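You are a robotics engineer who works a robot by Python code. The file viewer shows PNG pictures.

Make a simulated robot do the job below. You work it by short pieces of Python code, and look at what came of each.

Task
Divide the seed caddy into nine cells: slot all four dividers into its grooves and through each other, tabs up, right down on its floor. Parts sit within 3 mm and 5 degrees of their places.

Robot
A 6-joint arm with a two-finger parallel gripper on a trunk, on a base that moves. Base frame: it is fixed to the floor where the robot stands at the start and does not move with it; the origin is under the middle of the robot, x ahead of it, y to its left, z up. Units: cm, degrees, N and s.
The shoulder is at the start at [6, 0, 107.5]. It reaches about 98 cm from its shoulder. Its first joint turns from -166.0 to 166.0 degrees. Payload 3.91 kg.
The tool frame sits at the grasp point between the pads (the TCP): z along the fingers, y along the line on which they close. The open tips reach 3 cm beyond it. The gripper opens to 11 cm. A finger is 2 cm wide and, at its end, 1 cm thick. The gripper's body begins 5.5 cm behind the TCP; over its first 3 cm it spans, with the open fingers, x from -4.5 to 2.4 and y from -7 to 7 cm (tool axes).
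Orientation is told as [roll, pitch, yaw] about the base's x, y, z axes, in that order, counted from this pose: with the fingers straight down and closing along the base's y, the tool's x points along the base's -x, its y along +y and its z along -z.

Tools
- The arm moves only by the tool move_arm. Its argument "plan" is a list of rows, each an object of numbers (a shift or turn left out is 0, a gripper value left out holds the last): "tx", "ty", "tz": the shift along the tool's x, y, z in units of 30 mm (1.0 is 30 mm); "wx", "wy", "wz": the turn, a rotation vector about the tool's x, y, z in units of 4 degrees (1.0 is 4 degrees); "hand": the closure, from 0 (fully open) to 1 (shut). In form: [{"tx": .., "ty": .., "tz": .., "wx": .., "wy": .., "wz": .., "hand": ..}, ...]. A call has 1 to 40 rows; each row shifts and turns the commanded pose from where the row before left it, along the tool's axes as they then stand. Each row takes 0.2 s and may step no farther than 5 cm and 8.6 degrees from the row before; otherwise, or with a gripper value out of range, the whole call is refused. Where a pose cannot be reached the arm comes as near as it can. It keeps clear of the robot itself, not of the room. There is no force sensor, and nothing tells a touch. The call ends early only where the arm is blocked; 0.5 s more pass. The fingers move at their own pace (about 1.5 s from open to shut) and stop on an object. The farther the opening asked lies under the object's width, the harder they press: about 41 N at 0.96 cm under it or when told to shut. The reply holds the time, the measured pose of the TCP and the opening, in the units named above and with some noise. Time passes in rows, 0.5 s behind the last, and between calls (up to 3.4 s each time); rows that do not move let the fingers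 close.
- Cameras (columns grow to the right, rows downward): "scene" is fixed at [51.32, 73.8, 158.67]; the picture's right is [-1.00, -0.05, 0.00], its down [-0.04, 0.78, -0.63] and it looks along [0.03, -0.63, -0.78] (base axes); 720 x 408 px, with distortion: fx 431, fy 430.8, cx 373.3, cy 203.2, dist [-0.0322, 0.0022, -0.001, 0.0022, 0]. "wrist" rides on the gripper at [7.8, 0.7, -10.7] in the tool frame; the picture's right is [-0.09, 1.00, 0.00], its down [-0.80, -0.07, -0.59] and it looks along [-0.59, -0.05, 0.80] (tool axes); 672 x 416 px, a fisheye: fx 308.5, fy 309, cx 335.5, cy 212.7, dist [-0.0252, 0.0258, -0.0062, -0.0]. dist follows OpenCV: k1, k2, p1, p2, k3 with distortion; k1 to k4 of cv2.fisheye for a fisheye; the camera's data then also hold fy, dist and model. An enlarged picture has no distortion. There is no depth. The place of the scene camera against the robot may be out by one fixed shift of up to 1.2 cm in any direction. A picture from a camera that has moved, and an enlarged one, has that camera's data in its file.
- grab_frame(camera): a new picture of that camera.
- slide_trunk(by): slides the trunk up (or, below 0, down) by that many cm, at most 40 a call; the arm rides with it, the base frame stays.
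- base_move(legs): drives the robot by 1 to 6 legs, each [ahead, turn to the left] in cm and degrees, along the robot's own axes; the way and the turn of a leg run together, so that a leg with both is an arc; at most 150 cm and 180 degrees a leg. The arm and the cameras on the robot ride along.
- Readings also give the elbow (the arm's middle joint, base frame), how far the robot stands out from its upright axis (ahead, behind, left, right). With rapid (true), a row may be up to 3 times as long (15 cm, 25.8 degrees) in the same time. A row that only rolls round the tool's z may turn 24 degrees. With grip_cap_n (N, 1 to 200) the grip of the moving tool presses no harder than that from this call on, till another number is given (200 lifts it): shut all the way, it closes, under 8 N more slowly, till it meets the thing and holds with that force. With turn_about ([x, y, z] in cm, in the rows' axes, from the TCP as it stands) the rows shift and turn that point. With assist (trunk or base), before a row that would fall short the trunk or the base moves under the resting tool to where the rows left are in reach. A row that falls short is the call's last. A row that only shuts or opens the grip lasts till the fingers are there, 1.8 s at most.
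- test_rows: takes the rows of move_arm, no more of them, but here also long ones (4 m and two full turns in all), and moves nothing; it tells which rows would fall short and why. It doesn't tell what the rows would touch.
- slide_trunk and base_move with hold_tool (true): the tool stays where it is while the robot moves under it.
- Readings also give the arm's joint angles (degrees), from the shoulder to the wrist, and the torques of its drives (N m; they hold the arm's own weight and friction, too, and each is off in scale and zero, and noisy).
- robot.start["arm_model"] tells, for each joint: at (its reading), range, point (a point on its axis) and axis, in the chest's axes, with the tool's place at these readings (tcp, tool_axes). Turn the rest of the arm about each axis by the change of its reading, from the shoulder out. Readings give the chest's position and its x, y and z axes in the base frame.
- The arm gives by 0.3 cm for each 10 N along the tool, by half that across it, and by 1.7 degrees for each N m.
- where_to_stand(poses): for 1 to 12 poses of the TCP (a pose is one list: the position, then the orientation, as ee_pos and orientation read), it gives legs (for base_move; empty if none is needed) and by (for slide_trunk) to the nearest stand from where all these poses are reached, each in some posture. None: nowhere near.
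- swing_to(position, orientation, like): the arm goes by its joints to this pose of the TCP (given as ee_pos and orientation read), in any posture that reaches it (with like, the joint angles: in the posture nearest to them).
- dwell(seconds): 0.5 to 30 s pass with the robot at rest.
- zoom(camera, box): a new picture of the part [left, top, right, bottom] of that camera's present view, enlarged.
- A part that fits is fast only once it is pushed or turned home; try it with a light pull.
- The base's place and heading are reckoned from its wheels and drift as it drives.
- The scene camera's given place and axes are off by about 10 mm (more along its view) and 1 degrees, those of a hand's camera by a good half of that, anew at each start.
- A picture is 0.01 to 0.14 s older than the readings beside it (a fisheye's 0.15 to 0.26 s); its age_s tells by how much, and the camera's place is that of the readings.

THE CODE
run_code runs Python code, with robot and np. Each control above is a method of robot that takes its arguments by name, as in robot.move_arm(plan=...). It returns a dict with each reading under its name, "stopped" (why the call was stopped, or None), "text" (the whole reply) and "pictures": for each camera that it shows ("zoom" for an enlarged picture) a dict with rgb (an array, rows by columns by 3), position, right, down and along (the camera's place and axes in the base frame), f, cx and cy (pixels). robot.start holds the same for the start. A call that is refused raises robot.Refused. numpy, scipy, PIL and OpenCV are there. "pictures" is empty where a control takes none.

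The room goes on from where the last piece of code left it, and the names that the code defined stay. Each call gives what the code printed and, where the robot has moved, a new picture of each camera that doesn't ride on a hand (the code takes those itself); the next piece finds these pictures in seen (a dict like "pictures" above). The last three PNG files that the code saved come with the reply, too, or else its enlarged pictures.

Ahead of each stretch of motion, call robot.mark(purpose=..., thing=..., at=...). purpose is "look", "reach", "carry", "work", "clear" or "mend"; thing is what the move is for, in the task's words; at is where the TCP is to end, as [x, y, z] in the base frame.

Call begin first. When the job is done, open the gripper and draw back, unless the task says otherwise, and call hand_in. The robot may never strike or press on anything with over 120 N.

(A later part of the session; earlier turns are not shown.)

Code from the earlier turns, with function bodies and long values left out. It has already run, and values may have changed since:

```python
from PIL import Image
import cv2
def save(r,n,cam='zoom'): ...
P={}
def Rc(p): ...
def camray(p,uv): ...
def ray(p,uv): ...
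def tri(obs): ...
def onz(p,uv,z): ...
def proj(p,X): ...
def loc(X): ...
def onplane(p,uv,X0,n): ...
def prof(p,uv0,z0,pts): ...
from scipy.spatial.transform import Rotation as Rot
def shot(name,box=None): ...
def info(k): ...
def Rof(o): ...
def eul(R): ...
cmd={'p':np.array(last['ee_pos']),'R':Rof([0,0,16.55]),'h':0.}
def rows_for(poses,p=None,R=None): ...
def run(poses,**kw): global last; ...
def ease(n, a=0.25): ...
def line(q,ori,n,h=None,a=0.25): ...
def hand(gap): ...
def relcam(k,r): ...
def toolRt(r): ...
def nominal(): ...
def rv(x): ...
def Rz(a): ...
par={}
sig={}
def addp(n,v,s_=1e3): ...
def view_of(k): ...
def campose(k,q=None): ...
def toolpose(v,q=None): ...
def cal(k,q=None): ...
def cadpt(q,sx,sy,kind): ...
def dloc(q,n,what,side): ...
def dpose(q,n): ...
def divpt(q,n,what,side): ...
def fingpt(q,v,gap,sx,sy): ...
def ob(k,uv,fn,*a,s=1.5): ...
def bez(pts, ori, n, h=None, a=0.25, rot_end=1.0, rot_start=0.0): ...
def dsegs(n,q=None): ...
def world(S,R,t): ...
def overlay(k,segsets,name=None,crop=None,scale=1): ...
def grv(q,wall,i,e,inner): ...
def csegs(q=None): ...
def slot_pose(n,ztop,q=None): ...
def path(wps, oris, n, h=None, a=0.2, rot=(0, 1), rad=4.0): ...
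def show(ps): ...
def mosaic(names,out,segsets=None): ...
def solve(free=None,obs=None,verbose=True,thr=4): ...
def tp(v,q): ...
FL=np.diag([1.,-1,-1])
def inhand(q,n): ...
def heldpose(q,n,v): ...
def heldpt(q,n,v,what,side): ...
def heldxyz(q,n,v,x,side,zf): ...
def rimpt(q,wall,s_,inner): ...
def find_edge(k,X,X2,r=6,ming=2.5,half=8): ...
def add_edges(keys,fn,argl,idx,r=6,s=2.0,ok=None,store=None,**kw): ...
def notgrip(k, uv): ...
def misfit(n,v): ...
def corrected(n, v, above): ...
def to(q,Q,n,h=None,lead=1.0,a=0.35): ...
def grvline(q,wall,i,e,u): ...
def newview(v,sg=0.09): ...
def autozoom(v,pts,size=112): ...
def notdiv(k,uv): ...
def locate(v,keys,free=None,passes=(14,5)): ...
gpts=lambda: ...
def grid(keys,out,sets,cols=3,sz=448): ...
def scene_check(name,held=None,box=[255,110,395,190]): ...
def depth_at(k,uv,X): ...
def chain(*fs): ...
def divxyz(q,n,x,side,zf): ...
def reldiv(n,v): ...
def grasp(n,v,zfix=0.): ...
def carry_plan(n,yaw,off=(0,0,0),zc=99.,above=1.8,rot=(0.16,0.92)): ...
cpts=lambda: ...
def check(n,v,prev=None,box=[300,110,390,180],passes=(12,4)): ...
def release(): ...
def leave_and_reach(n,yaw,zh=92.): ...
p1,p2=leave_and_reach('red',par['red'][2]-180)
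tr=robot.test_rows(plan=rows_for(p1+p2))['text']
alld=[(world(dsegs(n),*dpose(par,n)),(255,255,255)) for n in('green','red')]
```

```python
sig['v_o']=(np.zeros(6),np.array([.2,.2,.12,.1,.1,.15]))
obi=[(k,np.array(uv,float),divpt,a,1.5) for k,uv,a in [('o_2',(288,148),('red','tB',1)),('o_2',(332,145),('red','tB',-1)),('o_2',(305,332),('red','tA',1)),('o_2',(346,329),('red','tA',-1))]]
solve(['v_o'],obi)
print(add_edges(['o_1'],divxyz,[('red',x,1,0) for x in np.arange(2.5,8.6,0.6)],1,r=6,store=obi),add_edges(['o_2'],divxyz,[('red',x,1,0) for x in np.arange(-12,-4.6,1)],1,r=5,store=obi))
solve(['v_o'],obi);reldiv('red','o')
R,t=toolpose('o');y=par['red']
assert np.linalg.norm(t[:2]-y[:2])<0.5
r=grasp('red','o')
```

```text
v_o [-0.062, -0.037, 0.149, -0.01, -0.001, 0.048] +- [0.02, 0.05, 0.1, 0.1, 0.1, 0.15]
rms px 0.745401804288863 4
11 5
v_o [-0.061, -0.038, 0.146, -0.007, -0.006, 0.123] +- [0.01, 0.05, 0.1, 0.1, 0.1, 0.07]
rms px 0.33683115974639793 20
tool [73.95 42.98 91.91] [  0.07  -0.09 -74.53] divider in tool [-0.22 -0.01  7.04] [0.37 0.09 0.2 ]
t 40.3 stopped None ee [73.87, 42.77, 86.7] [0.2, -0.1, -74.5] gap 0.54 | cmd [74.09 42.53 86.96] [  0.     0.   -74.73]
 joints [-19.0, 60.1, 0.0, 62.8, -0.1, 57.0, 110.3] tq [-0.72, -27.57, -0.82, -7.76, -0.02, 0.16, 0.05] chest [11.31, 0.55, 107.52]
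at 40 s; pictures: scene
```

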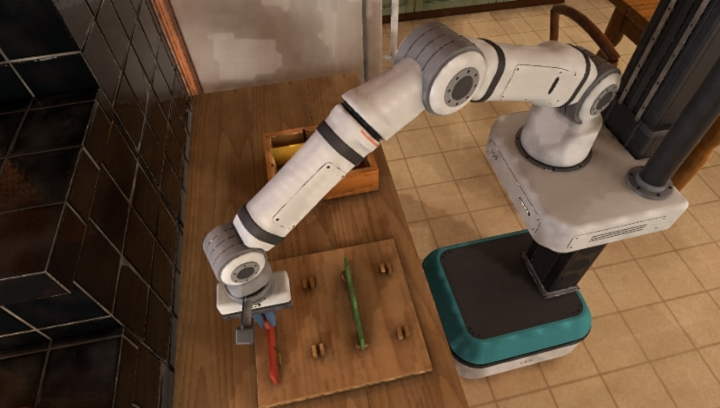

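```python
newview('p',0.3);shot('p_1',[275,0,395,120]);shot('p_2',[265,130,405,270])
ps=carry_plan('red',par['cad'][3],off=(0.1,-0.25,0),zc=100,above=2.8,rot=(0.2,0.9));show(ps);print(robot.test_rows(plan=rows_for(ps))['text'])
```

```text
tool [74.06 42.65 86.8 ] [  0.2   -0.08 -74.61] cmd [74.09 42.53 86.96] [  0.     0.   -74.73]
[74.09 42.53 87.62] [  0.     0.   -74.73] None
[74.09 42.53 89.58] [  0.     0.   -74.73] None
[74.09 42.53 92.2 ] [  0.     0.   -74.73] None
[74.09 42.53 94.82] [  0.     0.   -74.73] None
[74.06 42.37 97.43] [  0.     0.   -74.73] None
[73.69 39.74 99.42] [  0.     0.   -69.74] None
[73.18 36.12 99.96] [  0.     0.   -62.08] None
[ 72.73  32.91 100.  ] [  0.     0.   -54.42] None
[ 72.32  29.95 100.  ] [  0.     0.   -46.76] None
[ 71.92  27.13 100.  ] [  0.    0.  -39.1] None
[ 71.53  24.37 100.  ] [  0.     0.   -31.44] None
[ 71.15  21.64 100.  ] [  0.     0.   -23.78] None
[ 70.76  18.86 100.  ] [  0.     0.   -16.12] None
[ 70.36  15.99 100.  ] [ 0.    0.   -8.46] None
[ 69.93  12.94 100.  ] [ 0.   0.  -0.8] None
[ 69.46   9.58 100.  ] [0.   0.   6.86] None
[68.9   5.61 99.72] [ 0.    0.   14.48] None
[68.42  2.18 98.17] [ 0.    0.   16.26] None
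[68.3   1.34 96.29] [ 0.    0.   16.26] None
[68.3   1.32 95.64] [ 0.    0.   16.26] None
every row is in reach
at 40 s; pictures: scene, p_0.png, p_1.png, p_2.png
```

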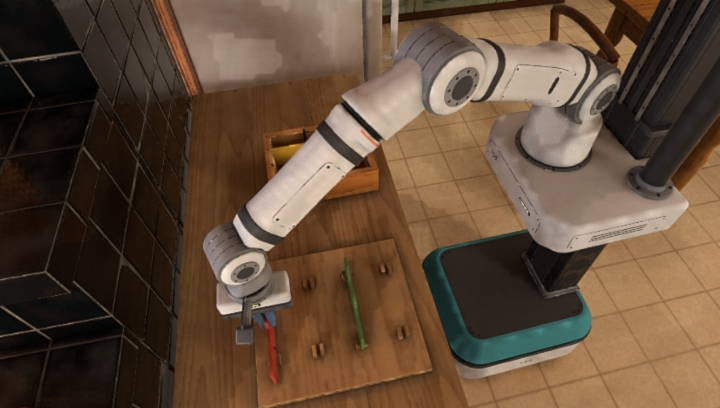

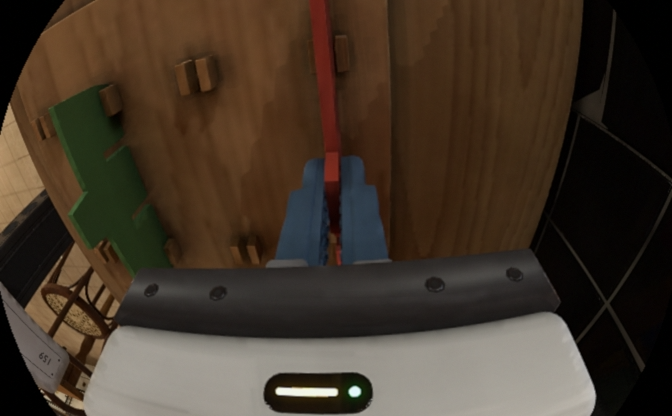

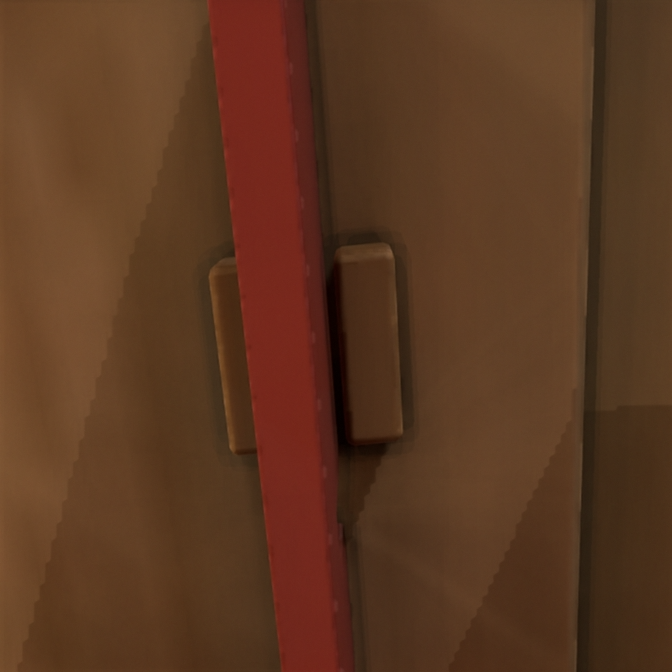

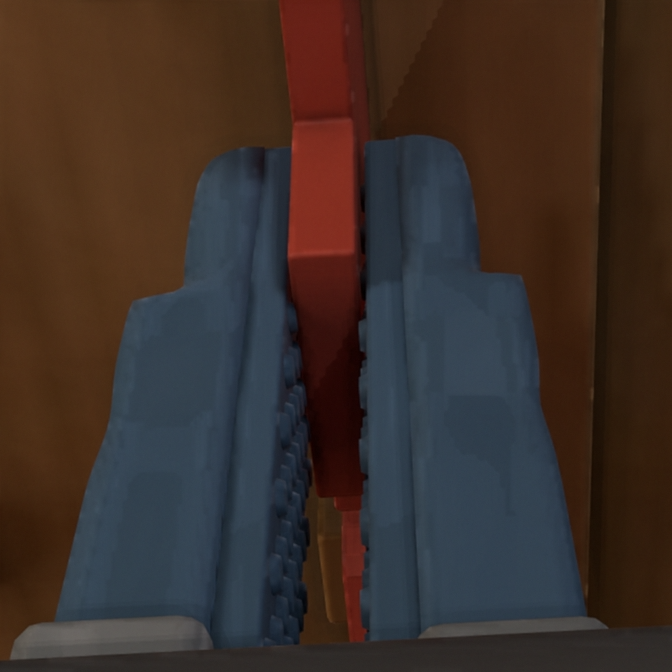

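```python
robot.mark(purpose='carry',thing='red divider',at=[float(ps[-1][0][0]),float(ps[-1][0][1]),87.2])
r=run(ps)
```

```text
t 44.7 stopped None ee [68.24, 1.66, 95.7] [-0.1, 0.4, 16.4] gap 0.55 | cmd [68.3   1.32 95.64] [ 0.    0.   16.26]
 joints [17.2, 29.6, 0.0, 107.0, -0.4, 43.6, -16.8] tq [0.29, -18.97, -0.77, -7.72, -0.2, 0.05, -0.02] chest [11.3, 0.55, 107.53]
at 45 s; pictures: scene
```

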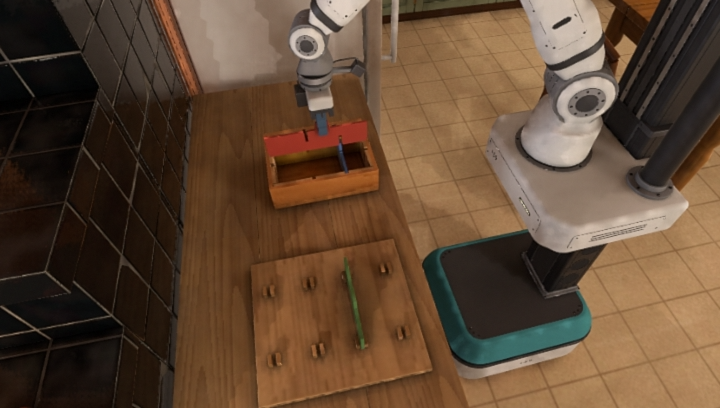

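```python
Rt,tt=toolpose('p');Rd,td=dpose(par,'red');r0=np.degrees(Rot.from_matrix(Rt.T@Rd@FL.T).as_rotvec());print(r0)
addp('h_red',[0.0,0,2.0,-0.27,r0[1],0.05],[0.12,0.05,0.12,0.2,0.12,0.2])
o=check('red','q',box=[255,105,395,185],passes=(16,8,4))
grid(['q_1','q_2'],'m2',None,cols=2,sz=672)
```

```text
[0.5  0.08 0.12]
tool [68.25  1.72 95.66] [-0.13  0.25 16.43] cmd [68.3   1.32 95.64] [ 0.    0.   16.26]
edges 126 13
rms px 0.9279089416142454 139
edges 125 12
rms px 0.8068487704555596 137
edges 125 11
v_q [-0.054, -0.112, 0.082, 0.006, 0.024, -0.011] +- [0.01, 0.02, 0.01, 0.06, 0.05, 0.03]
rms px 0.7142365482369978 136
   q_z1 [366.4  331.75] ('-y', 1, -1, 0.3) [3.66 0.  ]
   A bottom along 0.038 across -0.067 above rim 2.829
   B bottom along 0.037 across -0.025 above rim 2.969
   tab root along 0.005 across -0.029 above rim 8.310
   rot [-0.15 -0.35  0.11]
at 45 s; pictures: zq.png, m.png, m2.png
```

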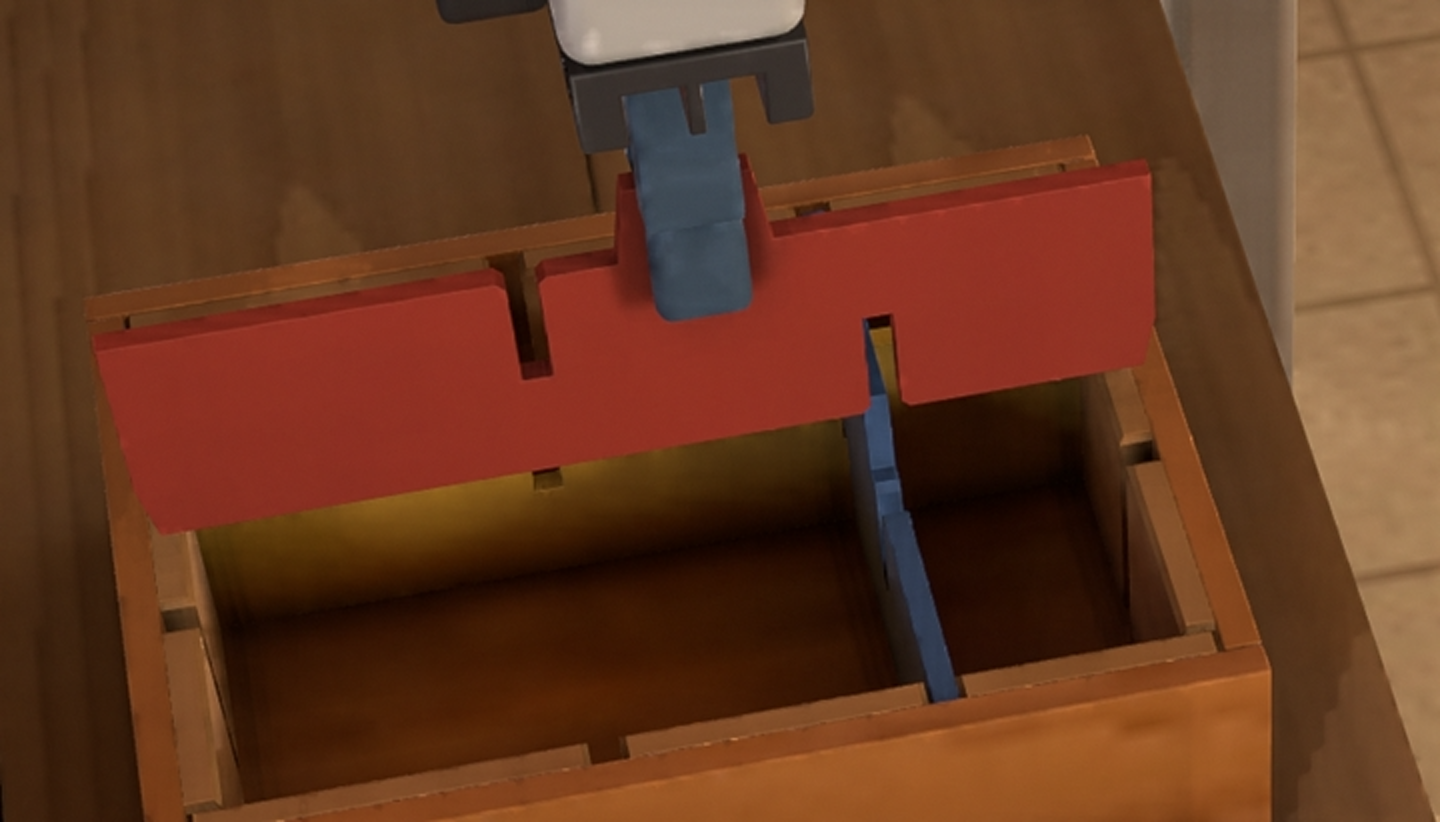

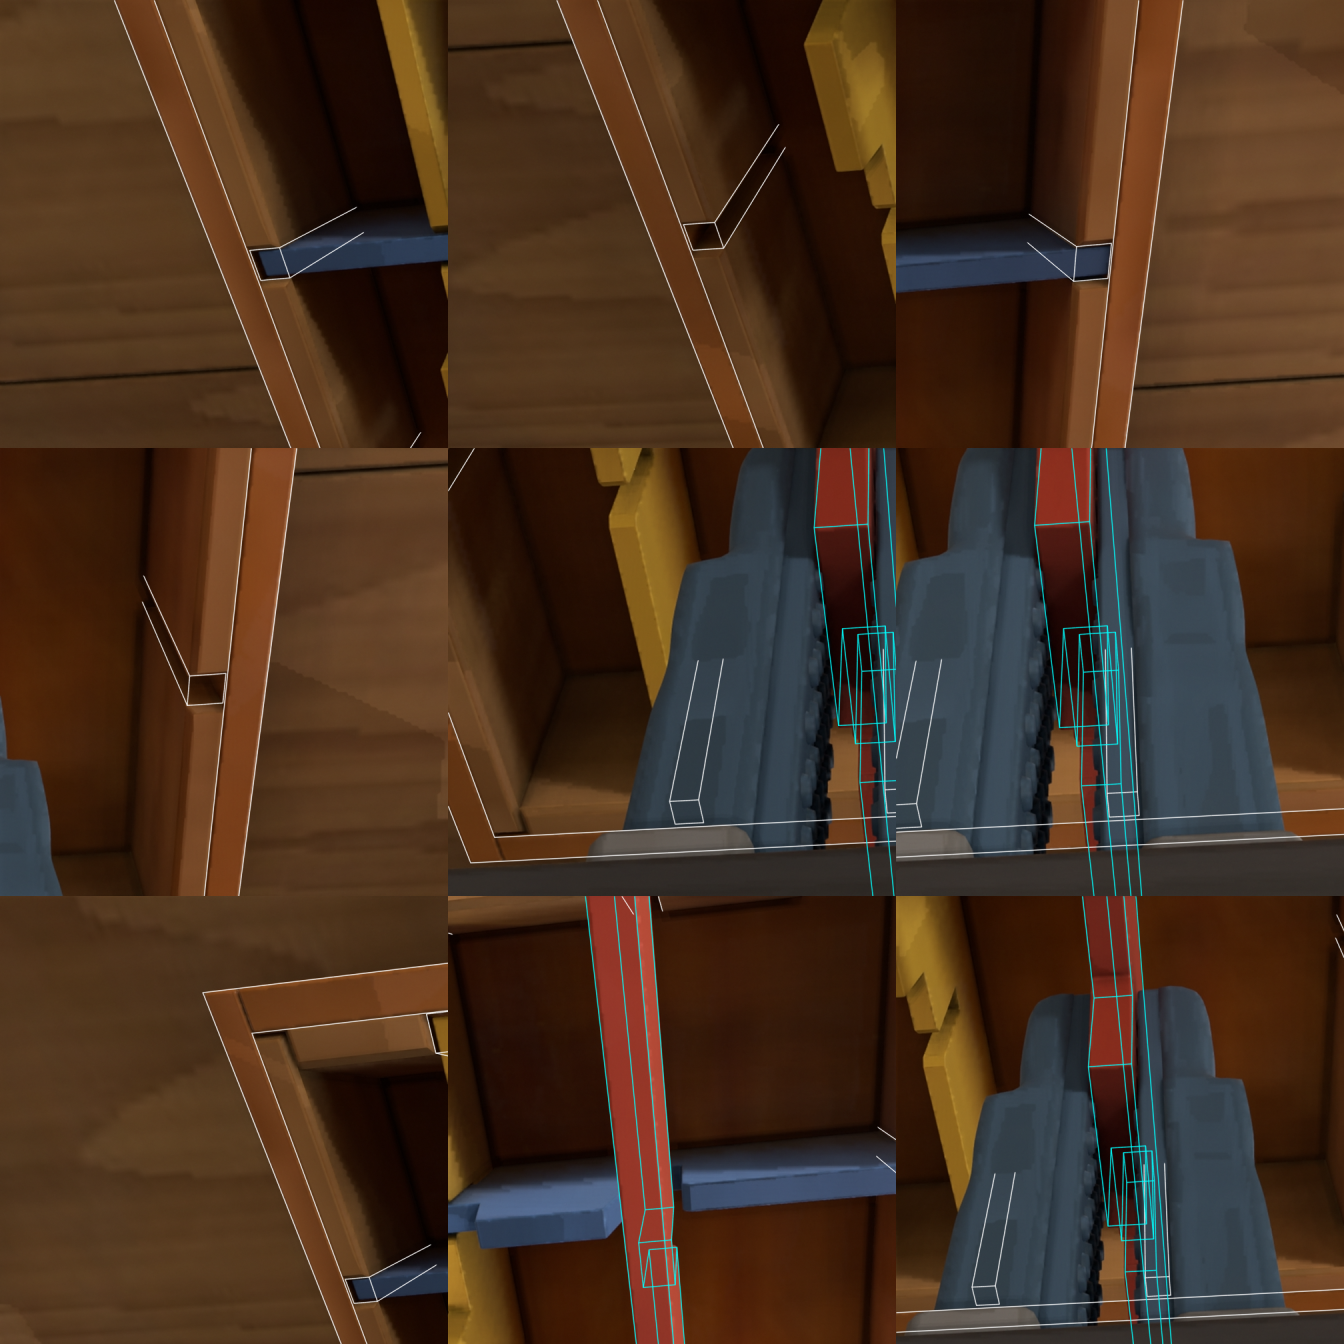

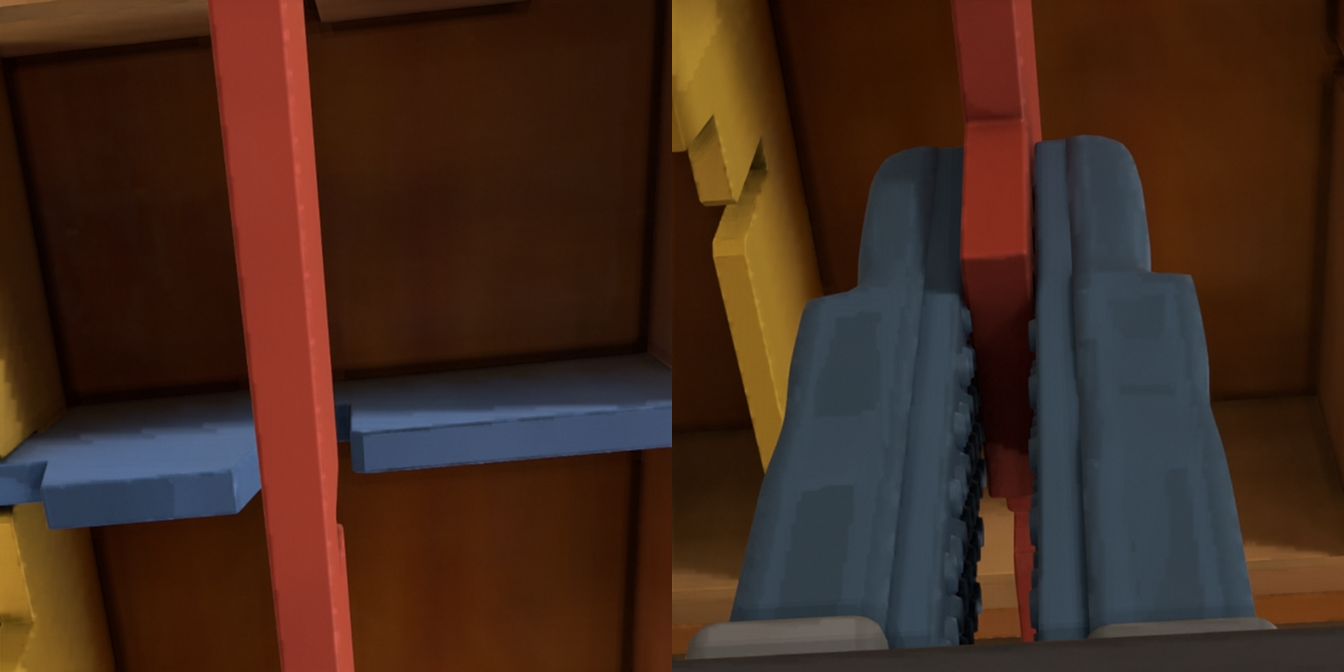

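```python
obh=[(k,np.array(uv,float),heldpt,a,1.5) for k,uv,a in [('q_2',(289,257),('red','q','tB',1)),('q_2',(355,253),('red','q','tB',-1)),('q_2',(316,498),('red','q','tA',1)),('zq',(46.5,169),('red','q','A',1)),('zq',(573,79.5),('red','q','B',1))]]
solve(['h_red'],obh,verbose=False)
print(add_edges(['q_1'],heldxyz,[('red','q',x,1,0) for x in np.arange(3.5,8.6,0.5)]+[('red','q',x,-1,1) for x in np.arange(4.6,8.6,0.5)],2,r=6,s=2,store=obh),add_edges(['zq'],heldxyz,[('red','q',x,-1,1) for x in (-11,-9,-7,-5,-3,-1,1,2.5,6,7.5,9)],2,r=5,s=2,store=obh))
solve(['h_red'],obh);misfit('red','q')
q_,Q=corrected('red','q',0.25);print(q_-cmd['p'],eul(Q))
assert np.linalg.norm((q_-cmd['p'])[:2])<0.3
q_[:2]-=0.08*Rz(par['cad'][3])[:2,0]
robot.mark(purpose='carry',thing='red divider',at=[float(q_[0]),float(q_[1]),87.1])
r=run(to(q_,Q,3,lead=0.7))
```

```text
rms px 0.9426881339859833 5
19 11
h_red [-0.001, 0.003, 1.97, -0.324, 0.087, 0.056] +- [0.02, 0.01, 0.03, 0.09, 0.11, 0.09]
rms px 0.5935870286398259 35
   A bottom along 0.038 across -0.074 above rim 2.857
   B bottom along 0.038 across -0.034 above rim 3.000
   tab root along 0.004 across -0.032 above rim 8.339
   rot [-0.21 -0.36  0.1 ]
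[-0.   -0.03 -2.69] [-0.21 -0.36 16.16]
t 45.8 stopped None ee [68.11, 1.57, 92.85] [-0.4, -0.4, 16.4] gap 0.55 | cmd [68.22  1.27 92.95] [-0.21 -0.36 16.16]
 joints [17.2, 31.9, 0.0, 108.5, -0.3, 39.3, -16.8] tq [-0.33, -19.88, -0.79, -7.09, -0.11, 0.04, 0.02] chest [11.29, 0.54, 107.53]
at 46 s; pictures: scene
```

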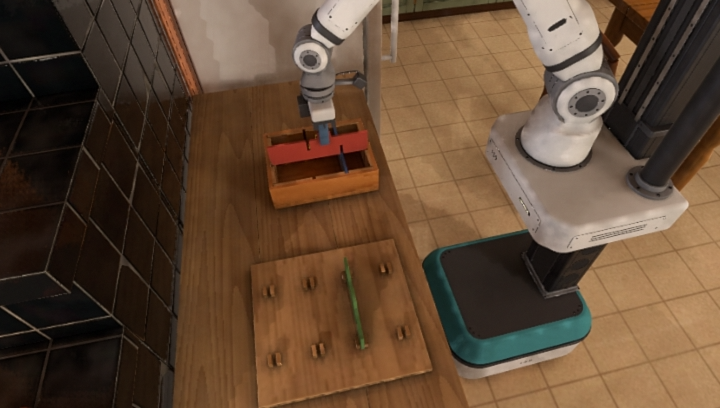

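```python
o=check('red','r','q',box=[255,105,395,185],passes=(18,8,4))
```

```text
tool [68.07  1.69 92.81] [-0.3  -0.27 16.37] cmd [68.22  1.27 92.95] [-0.21 -0.36 16.16]
edges 77 9
rms px 1.2473489963539774 86
edges 77 9
rms px 1.2831001837105194 86
edges 75 6
v_r [0.012, -0.072, 0.053, 0.026, 0.057, 0.038] +- [0.01, 0.02, 0.01, 0.07, 0.06, 0.04]
rms px 1.0289184958169233 81
   r_z0 [315.97 261.66] ('-y', np.float64(-7.0), 1) [3.7 0. ]
   A bottom along 0.078 across -0.091 above rim 0.080
   B bottom along 0.078 across -0.056 above rim 0.027
   tab root along 0.090 across -0.065 above rim 5.453
   rot [-0.07  0.13  0.09]
at 46 s; pictures: r_2.png, zr.png, m.png
```

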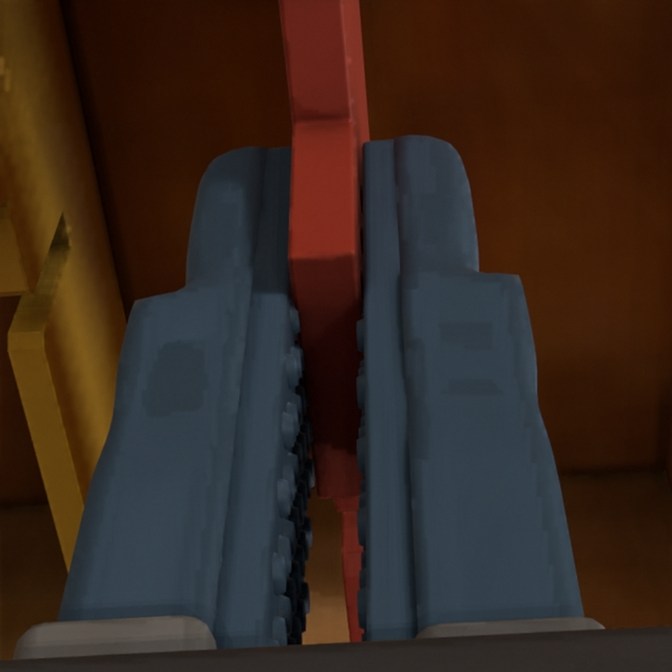

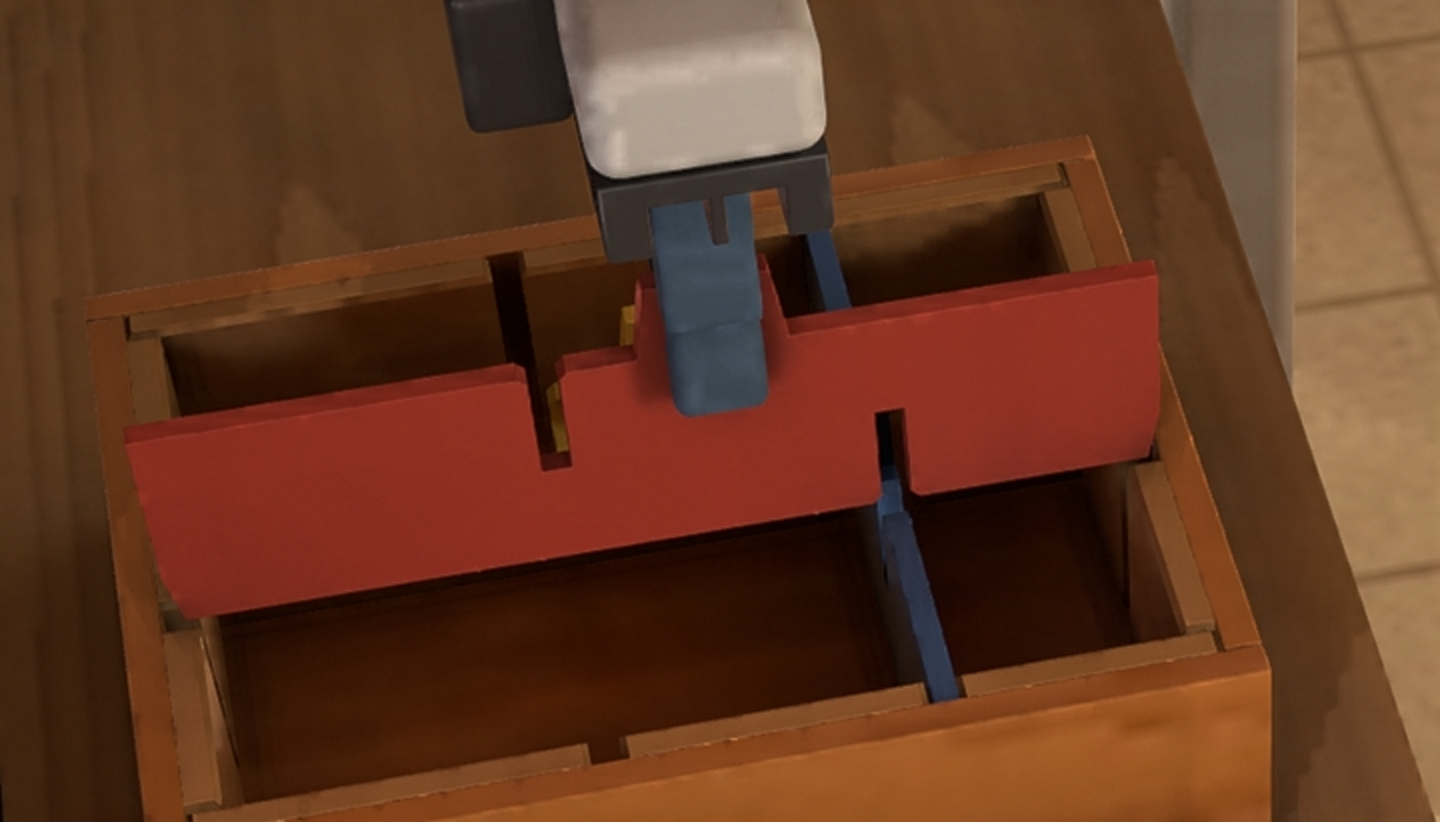

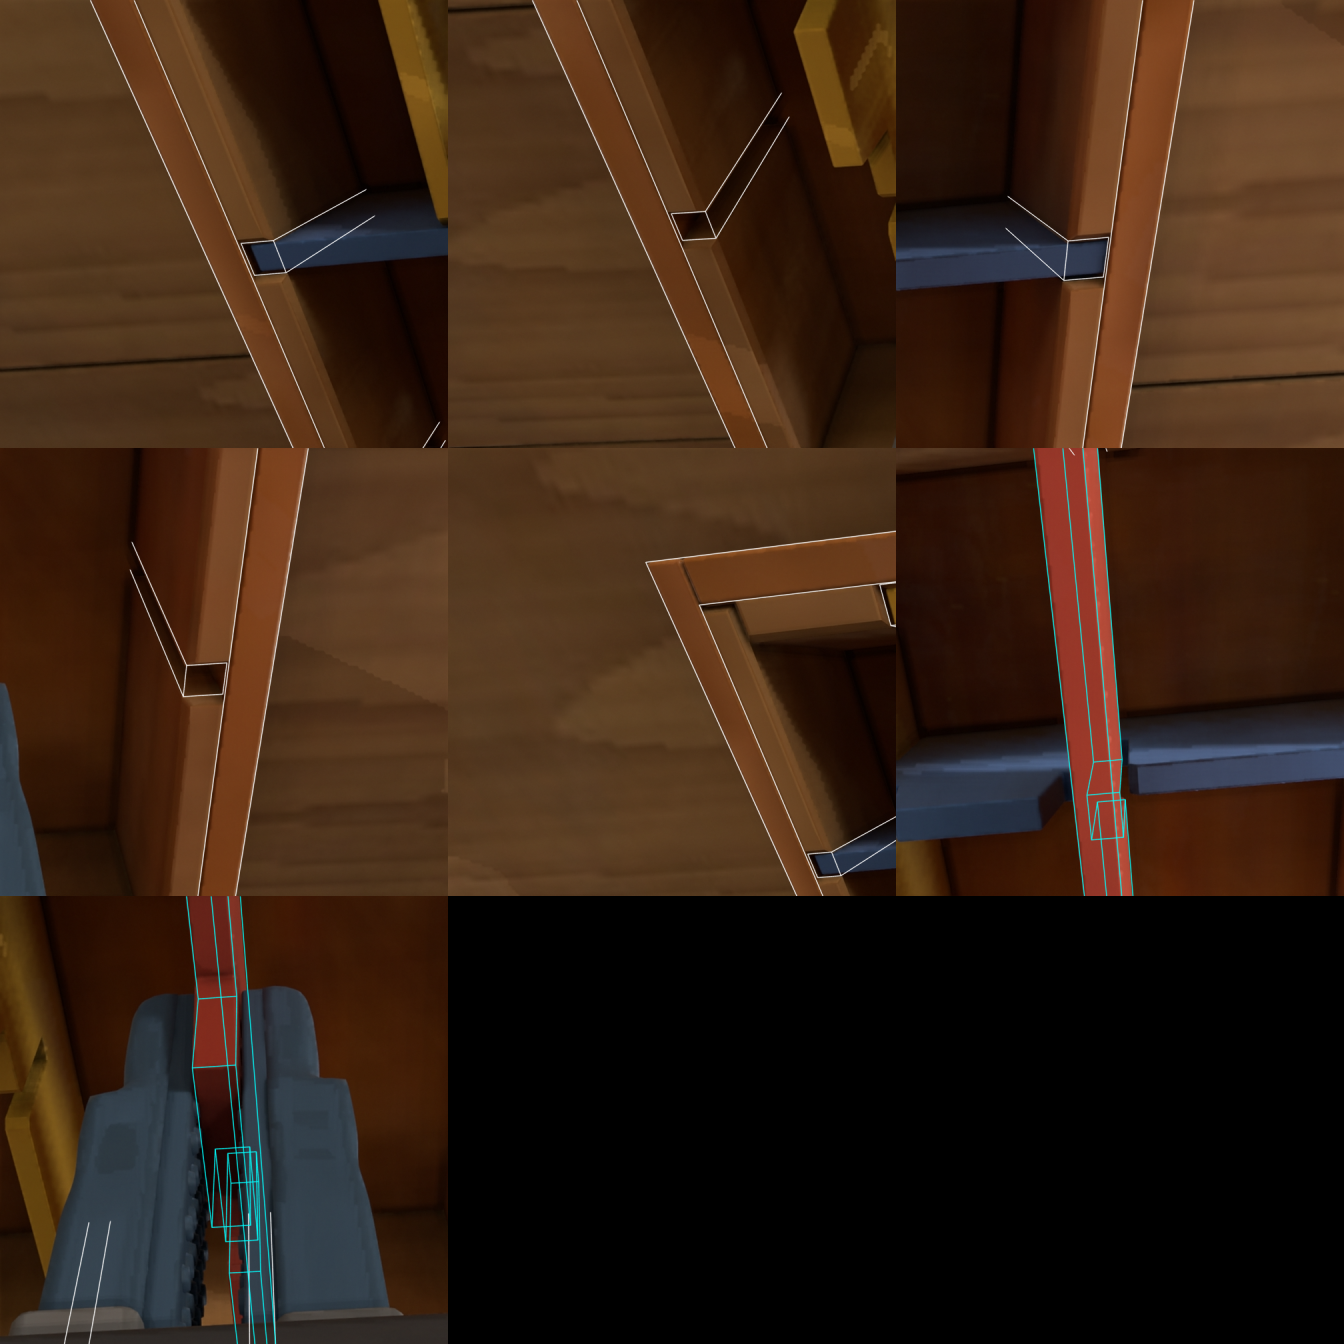

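```python
q_,Q=corrected('red','r',-3.45);d=q_-cmd['p'];print(d);q_[:2]=cmd['p'][:2]+0.9*d[:2]
robot.mark(purpose='work',thing='red divider',at=[float(q_[0]),float(q_[1]),87.1])
r=run(to(q_,cmd['R'],8,lead=0.04,a=0.25))
```

```text
[ 0.11 -0.03 -3.5 ]
t 47.6 stopped None ee [68.24, 1.64, 89.62] [-0.1, 0.0, 16.3] gap 0.55 | cmd [68.32  1.24 89.45] [-0.21 -0.36 16.16]
 joints [17.4, 35.6, 0.0, 108.3, -0.1, 36.1, -17.1] tq [1.63, -15.51, -0.8, -5.31, -0.77, -0.43, 0.01] chest [11.24, 0.58, 107.54]
at 48 s; pictures: scene
```

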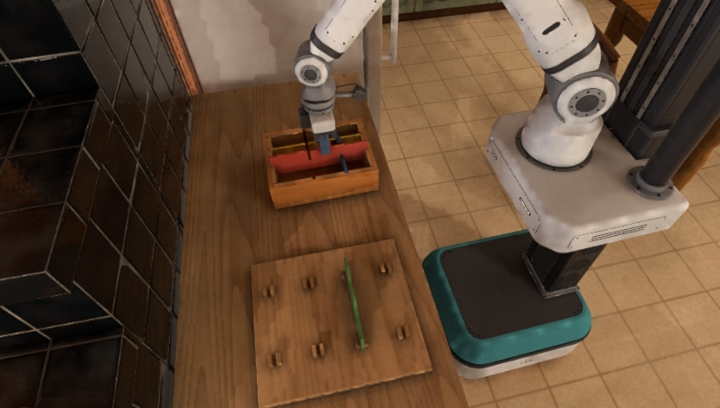

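```python
o=check('red','t','r',box=[255,105,395,185],passes=(20,8,4))
```

```text
tool [68.26  1.62 89.7 ] [-0.07 -0.06 16.31] cmd [68.32  1.24 89.45] [-0.21 -0.36 16.16]
edges 45 9
rms px 1.2577520530177895 54
edges 46 9
rms px 1.223995505625038 55
edges 41 8
v_t [0.036, -0.066, 0.095, -0.001, -0.008, 0.026] +- [0.01, 0.01, 0.01, 0.07, 0.06, 0.04]
rms px 0.9130922034954612 49
   A bottom along -0.094 across 0.016 above rim -3.021
   B bottom along -0.094 across 0.025 above rim -3.015
   tab root along -0.096 across 0.045 above rim 2.384
   rot [-0.25 -0.02  0.02]
at 48 s; pictures: t_2.png, zt.png, m.png
```

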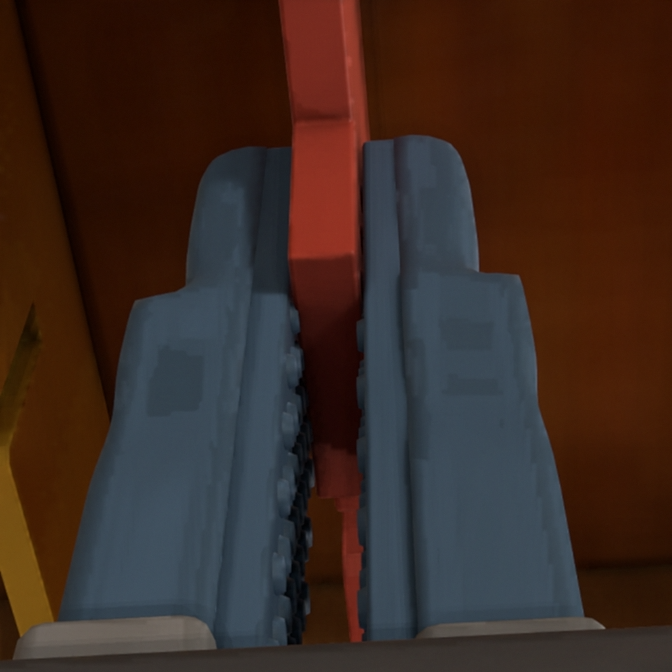

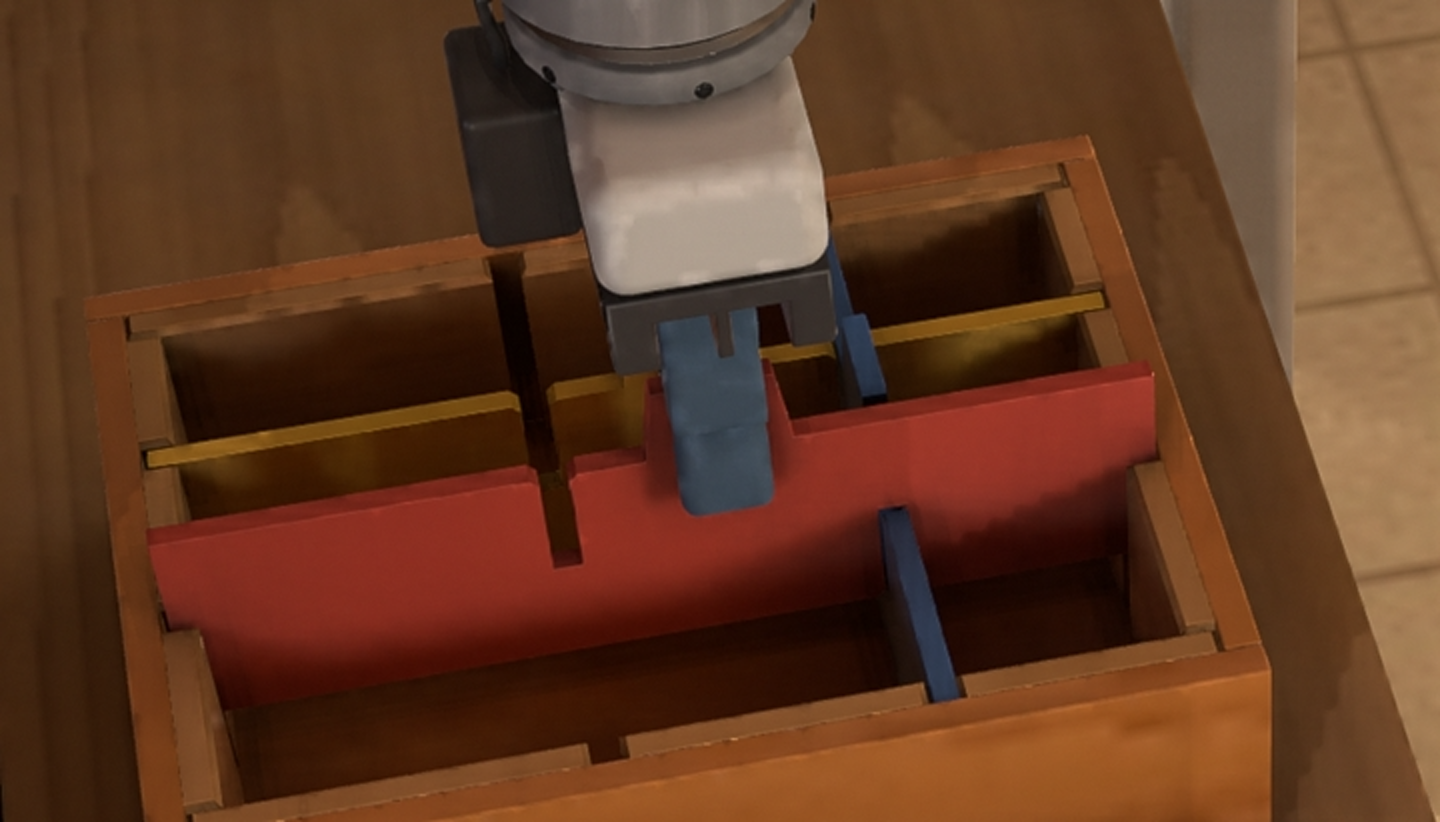

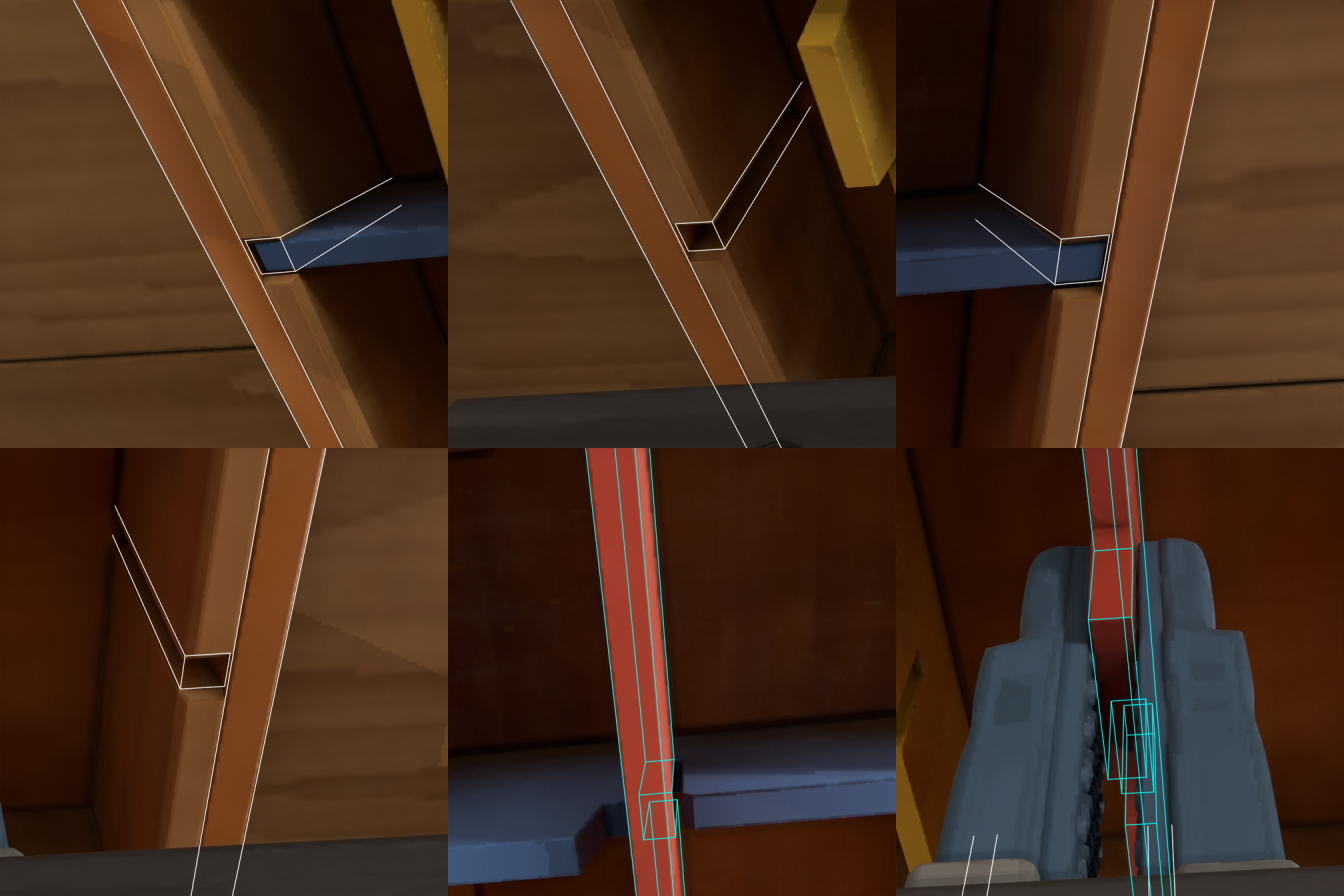

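```python
shot('t_3',[290,65,370,145]);P['zt2']=robot.zoom(camera='scene',box=[315,135,375,175])['pictures']['zoom']
im=P['t_3']['rgb'].astype(float);Image.fromarray(np.clip(255*(im/255)**0.6,0,255).astype(np.uint8)).save('t_3.png')
im=P['zt2']['rgb'].astype(float);Image.fromarray(cv2.resize(np.clip(255*(im/255)**0.6,0,255).astype(np.uint8),None,fx=2,fy=2,interpolation=cv2.INTER_CUBIC)).save('zt2.png')
# where is the blue divider along its length? its ends as seen in this view
for k,uvs in (('t_z0',[(383,364),(393,404)]),('t_z2',[(309,367),(301,420)])):
    for uv in uvs: print(k,Rz(par['cad'][3]).T@(onz(cal(k),uv,par['cad'][2]-0.17)-par['cad'][:3]))
print(par['cdim'],par['gy'],par['gx'])
```

```text
t_z0 [-5.48 -8.39 -0.17]
t_z0 [-4.91 -8.53 -0.17]
t_z2 [-5.4   8.5  -0.17]
t_z2 [-4.83  8.51 -0.17]
[24.84 18.87  0.86  6.88] [-3.58  1.78] [-5.19  2.38]
at 48 s; pictures: t_3.png, zt2.png
```

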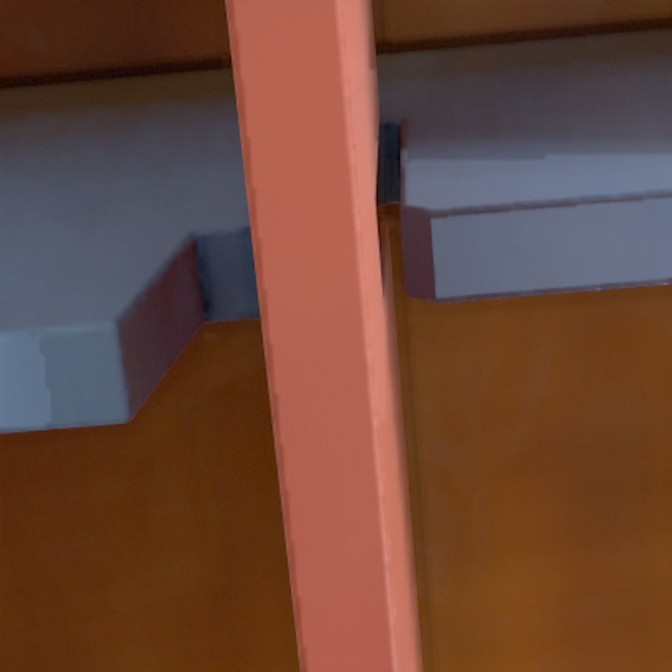

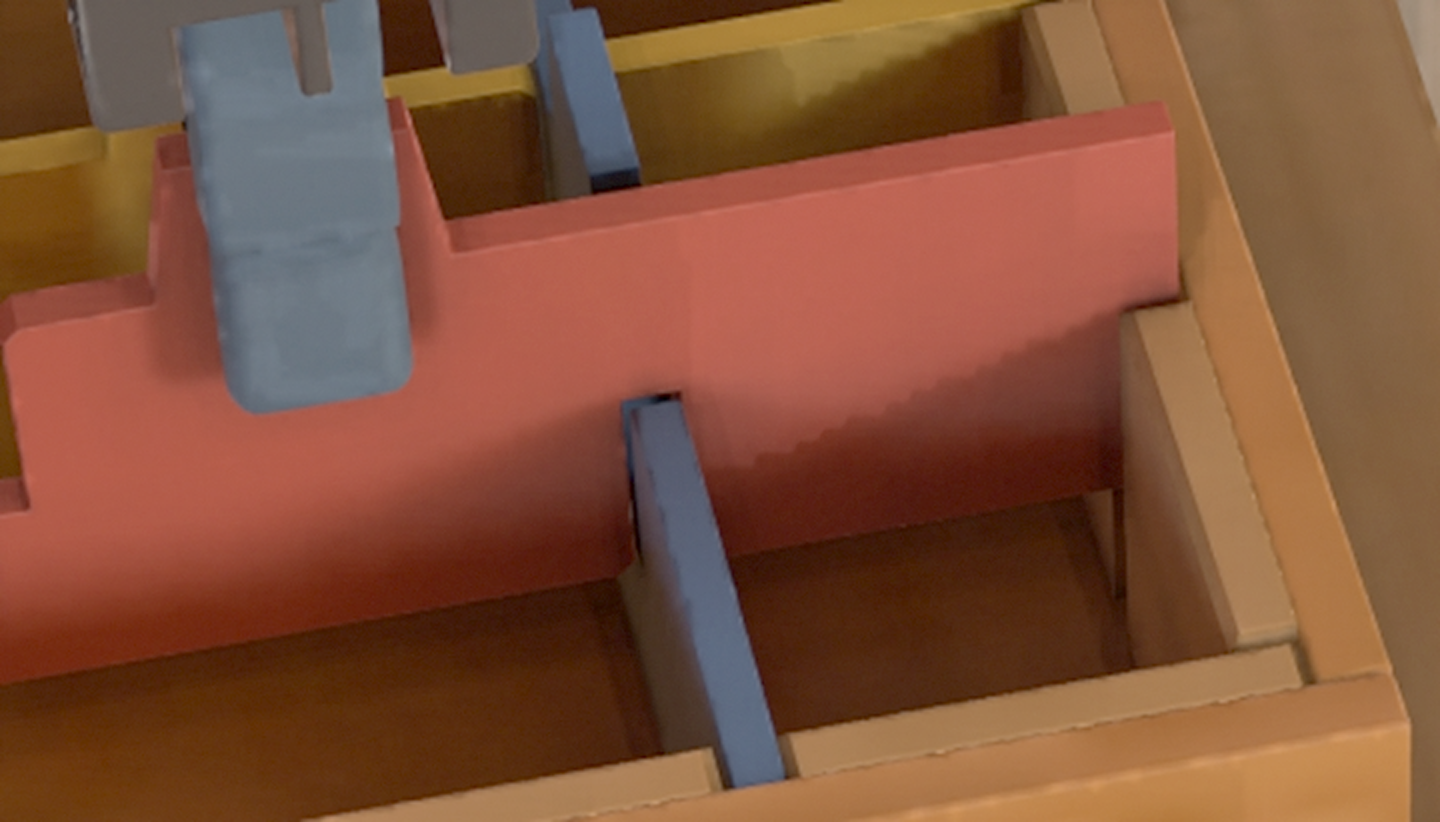

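```python
Rk=Rz(par['cad'][3]);sh=Rk@[-0.07,0.12,0];p0=cmd['p'].copy();Q=cmd['R']
ps=[(p0+sh*0.7+[0,0,0.1],Q,None),(p0+sh+[0,0,0.1],Q,None),(p0+sh+[0,0,-0.1],Q,None),(p0+sh+[0,0,-0.4],Q,None),(p0+sh+[0,0,-0.6],Q,None)]
robot.mark(purpose='work',thing='red divider',at=[float(p0[0]),float(p0[1]),87.1])
r=run(ps)
```

```text
t 49.0 stopped None ee [68.29, 1.64, 88.73] [-0.3, -0.4, 16.5] gap 0.55 | cmd [68.22  1.34 88.85] [-0.21 -0.36 16.16]
 joints [17.2, 36.5, 0.0, 108.8, -0.4, 34.3, -16.7] tq [0.32, -19.85, -0.86, -6.89, -0.18, -0.12, -0.01] chest [11.29, 0.55, 107.52]
at 49 s; pictures: scene
```

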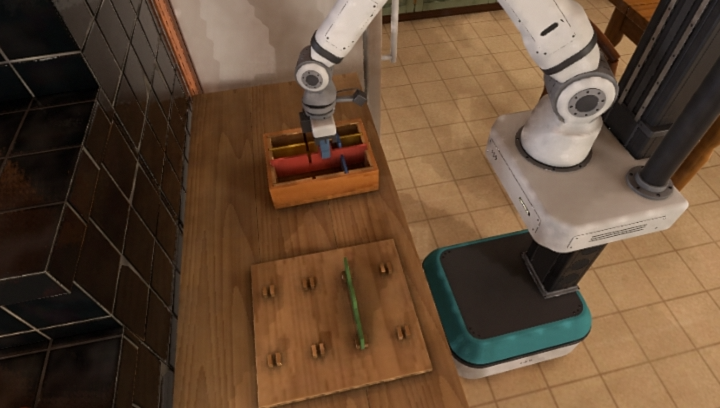

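```python
o=check('red','u','t',box=[255,105,395,185],passes=(20,8,4))
```

```text
tool [68.25  1.67 88.58] [-0.25 -0.35 16.46] cmd [68.22  1.34 88.85] [-0.21 -0.36 16.16]
edges 44 8
rms px 1.2302248220208505 52
edges 44 9
rms px 1.257555202515631 53
edges 42 9
v_u [-0.007, -0.043, 0.12, -0.059, 0.16, -0.076] +- [0.01, 0.01, 0.01, 0.08, 0.09, 0.05]
rms px 1.1404432739299366 51
   u_z0 [212.64  76.9 ] ('-y', np.float64(-9.0), 1) [3.78 0.  ]
   u_z0 [307.49 255.82] ('-y', np.float64(-7.0), 1) [3.75 0.  ]
   A bottom along -0.075 across -0.054 above rim -4.092
   B bottom along -0.075 across -0.029 above rim -4.128
   tab root along -0.066 across -0.034 above rim 1.290
   rot [-0.06  0.09  0.06]
at 49 s; pictures: u_2.png, zu.png, m.png
```

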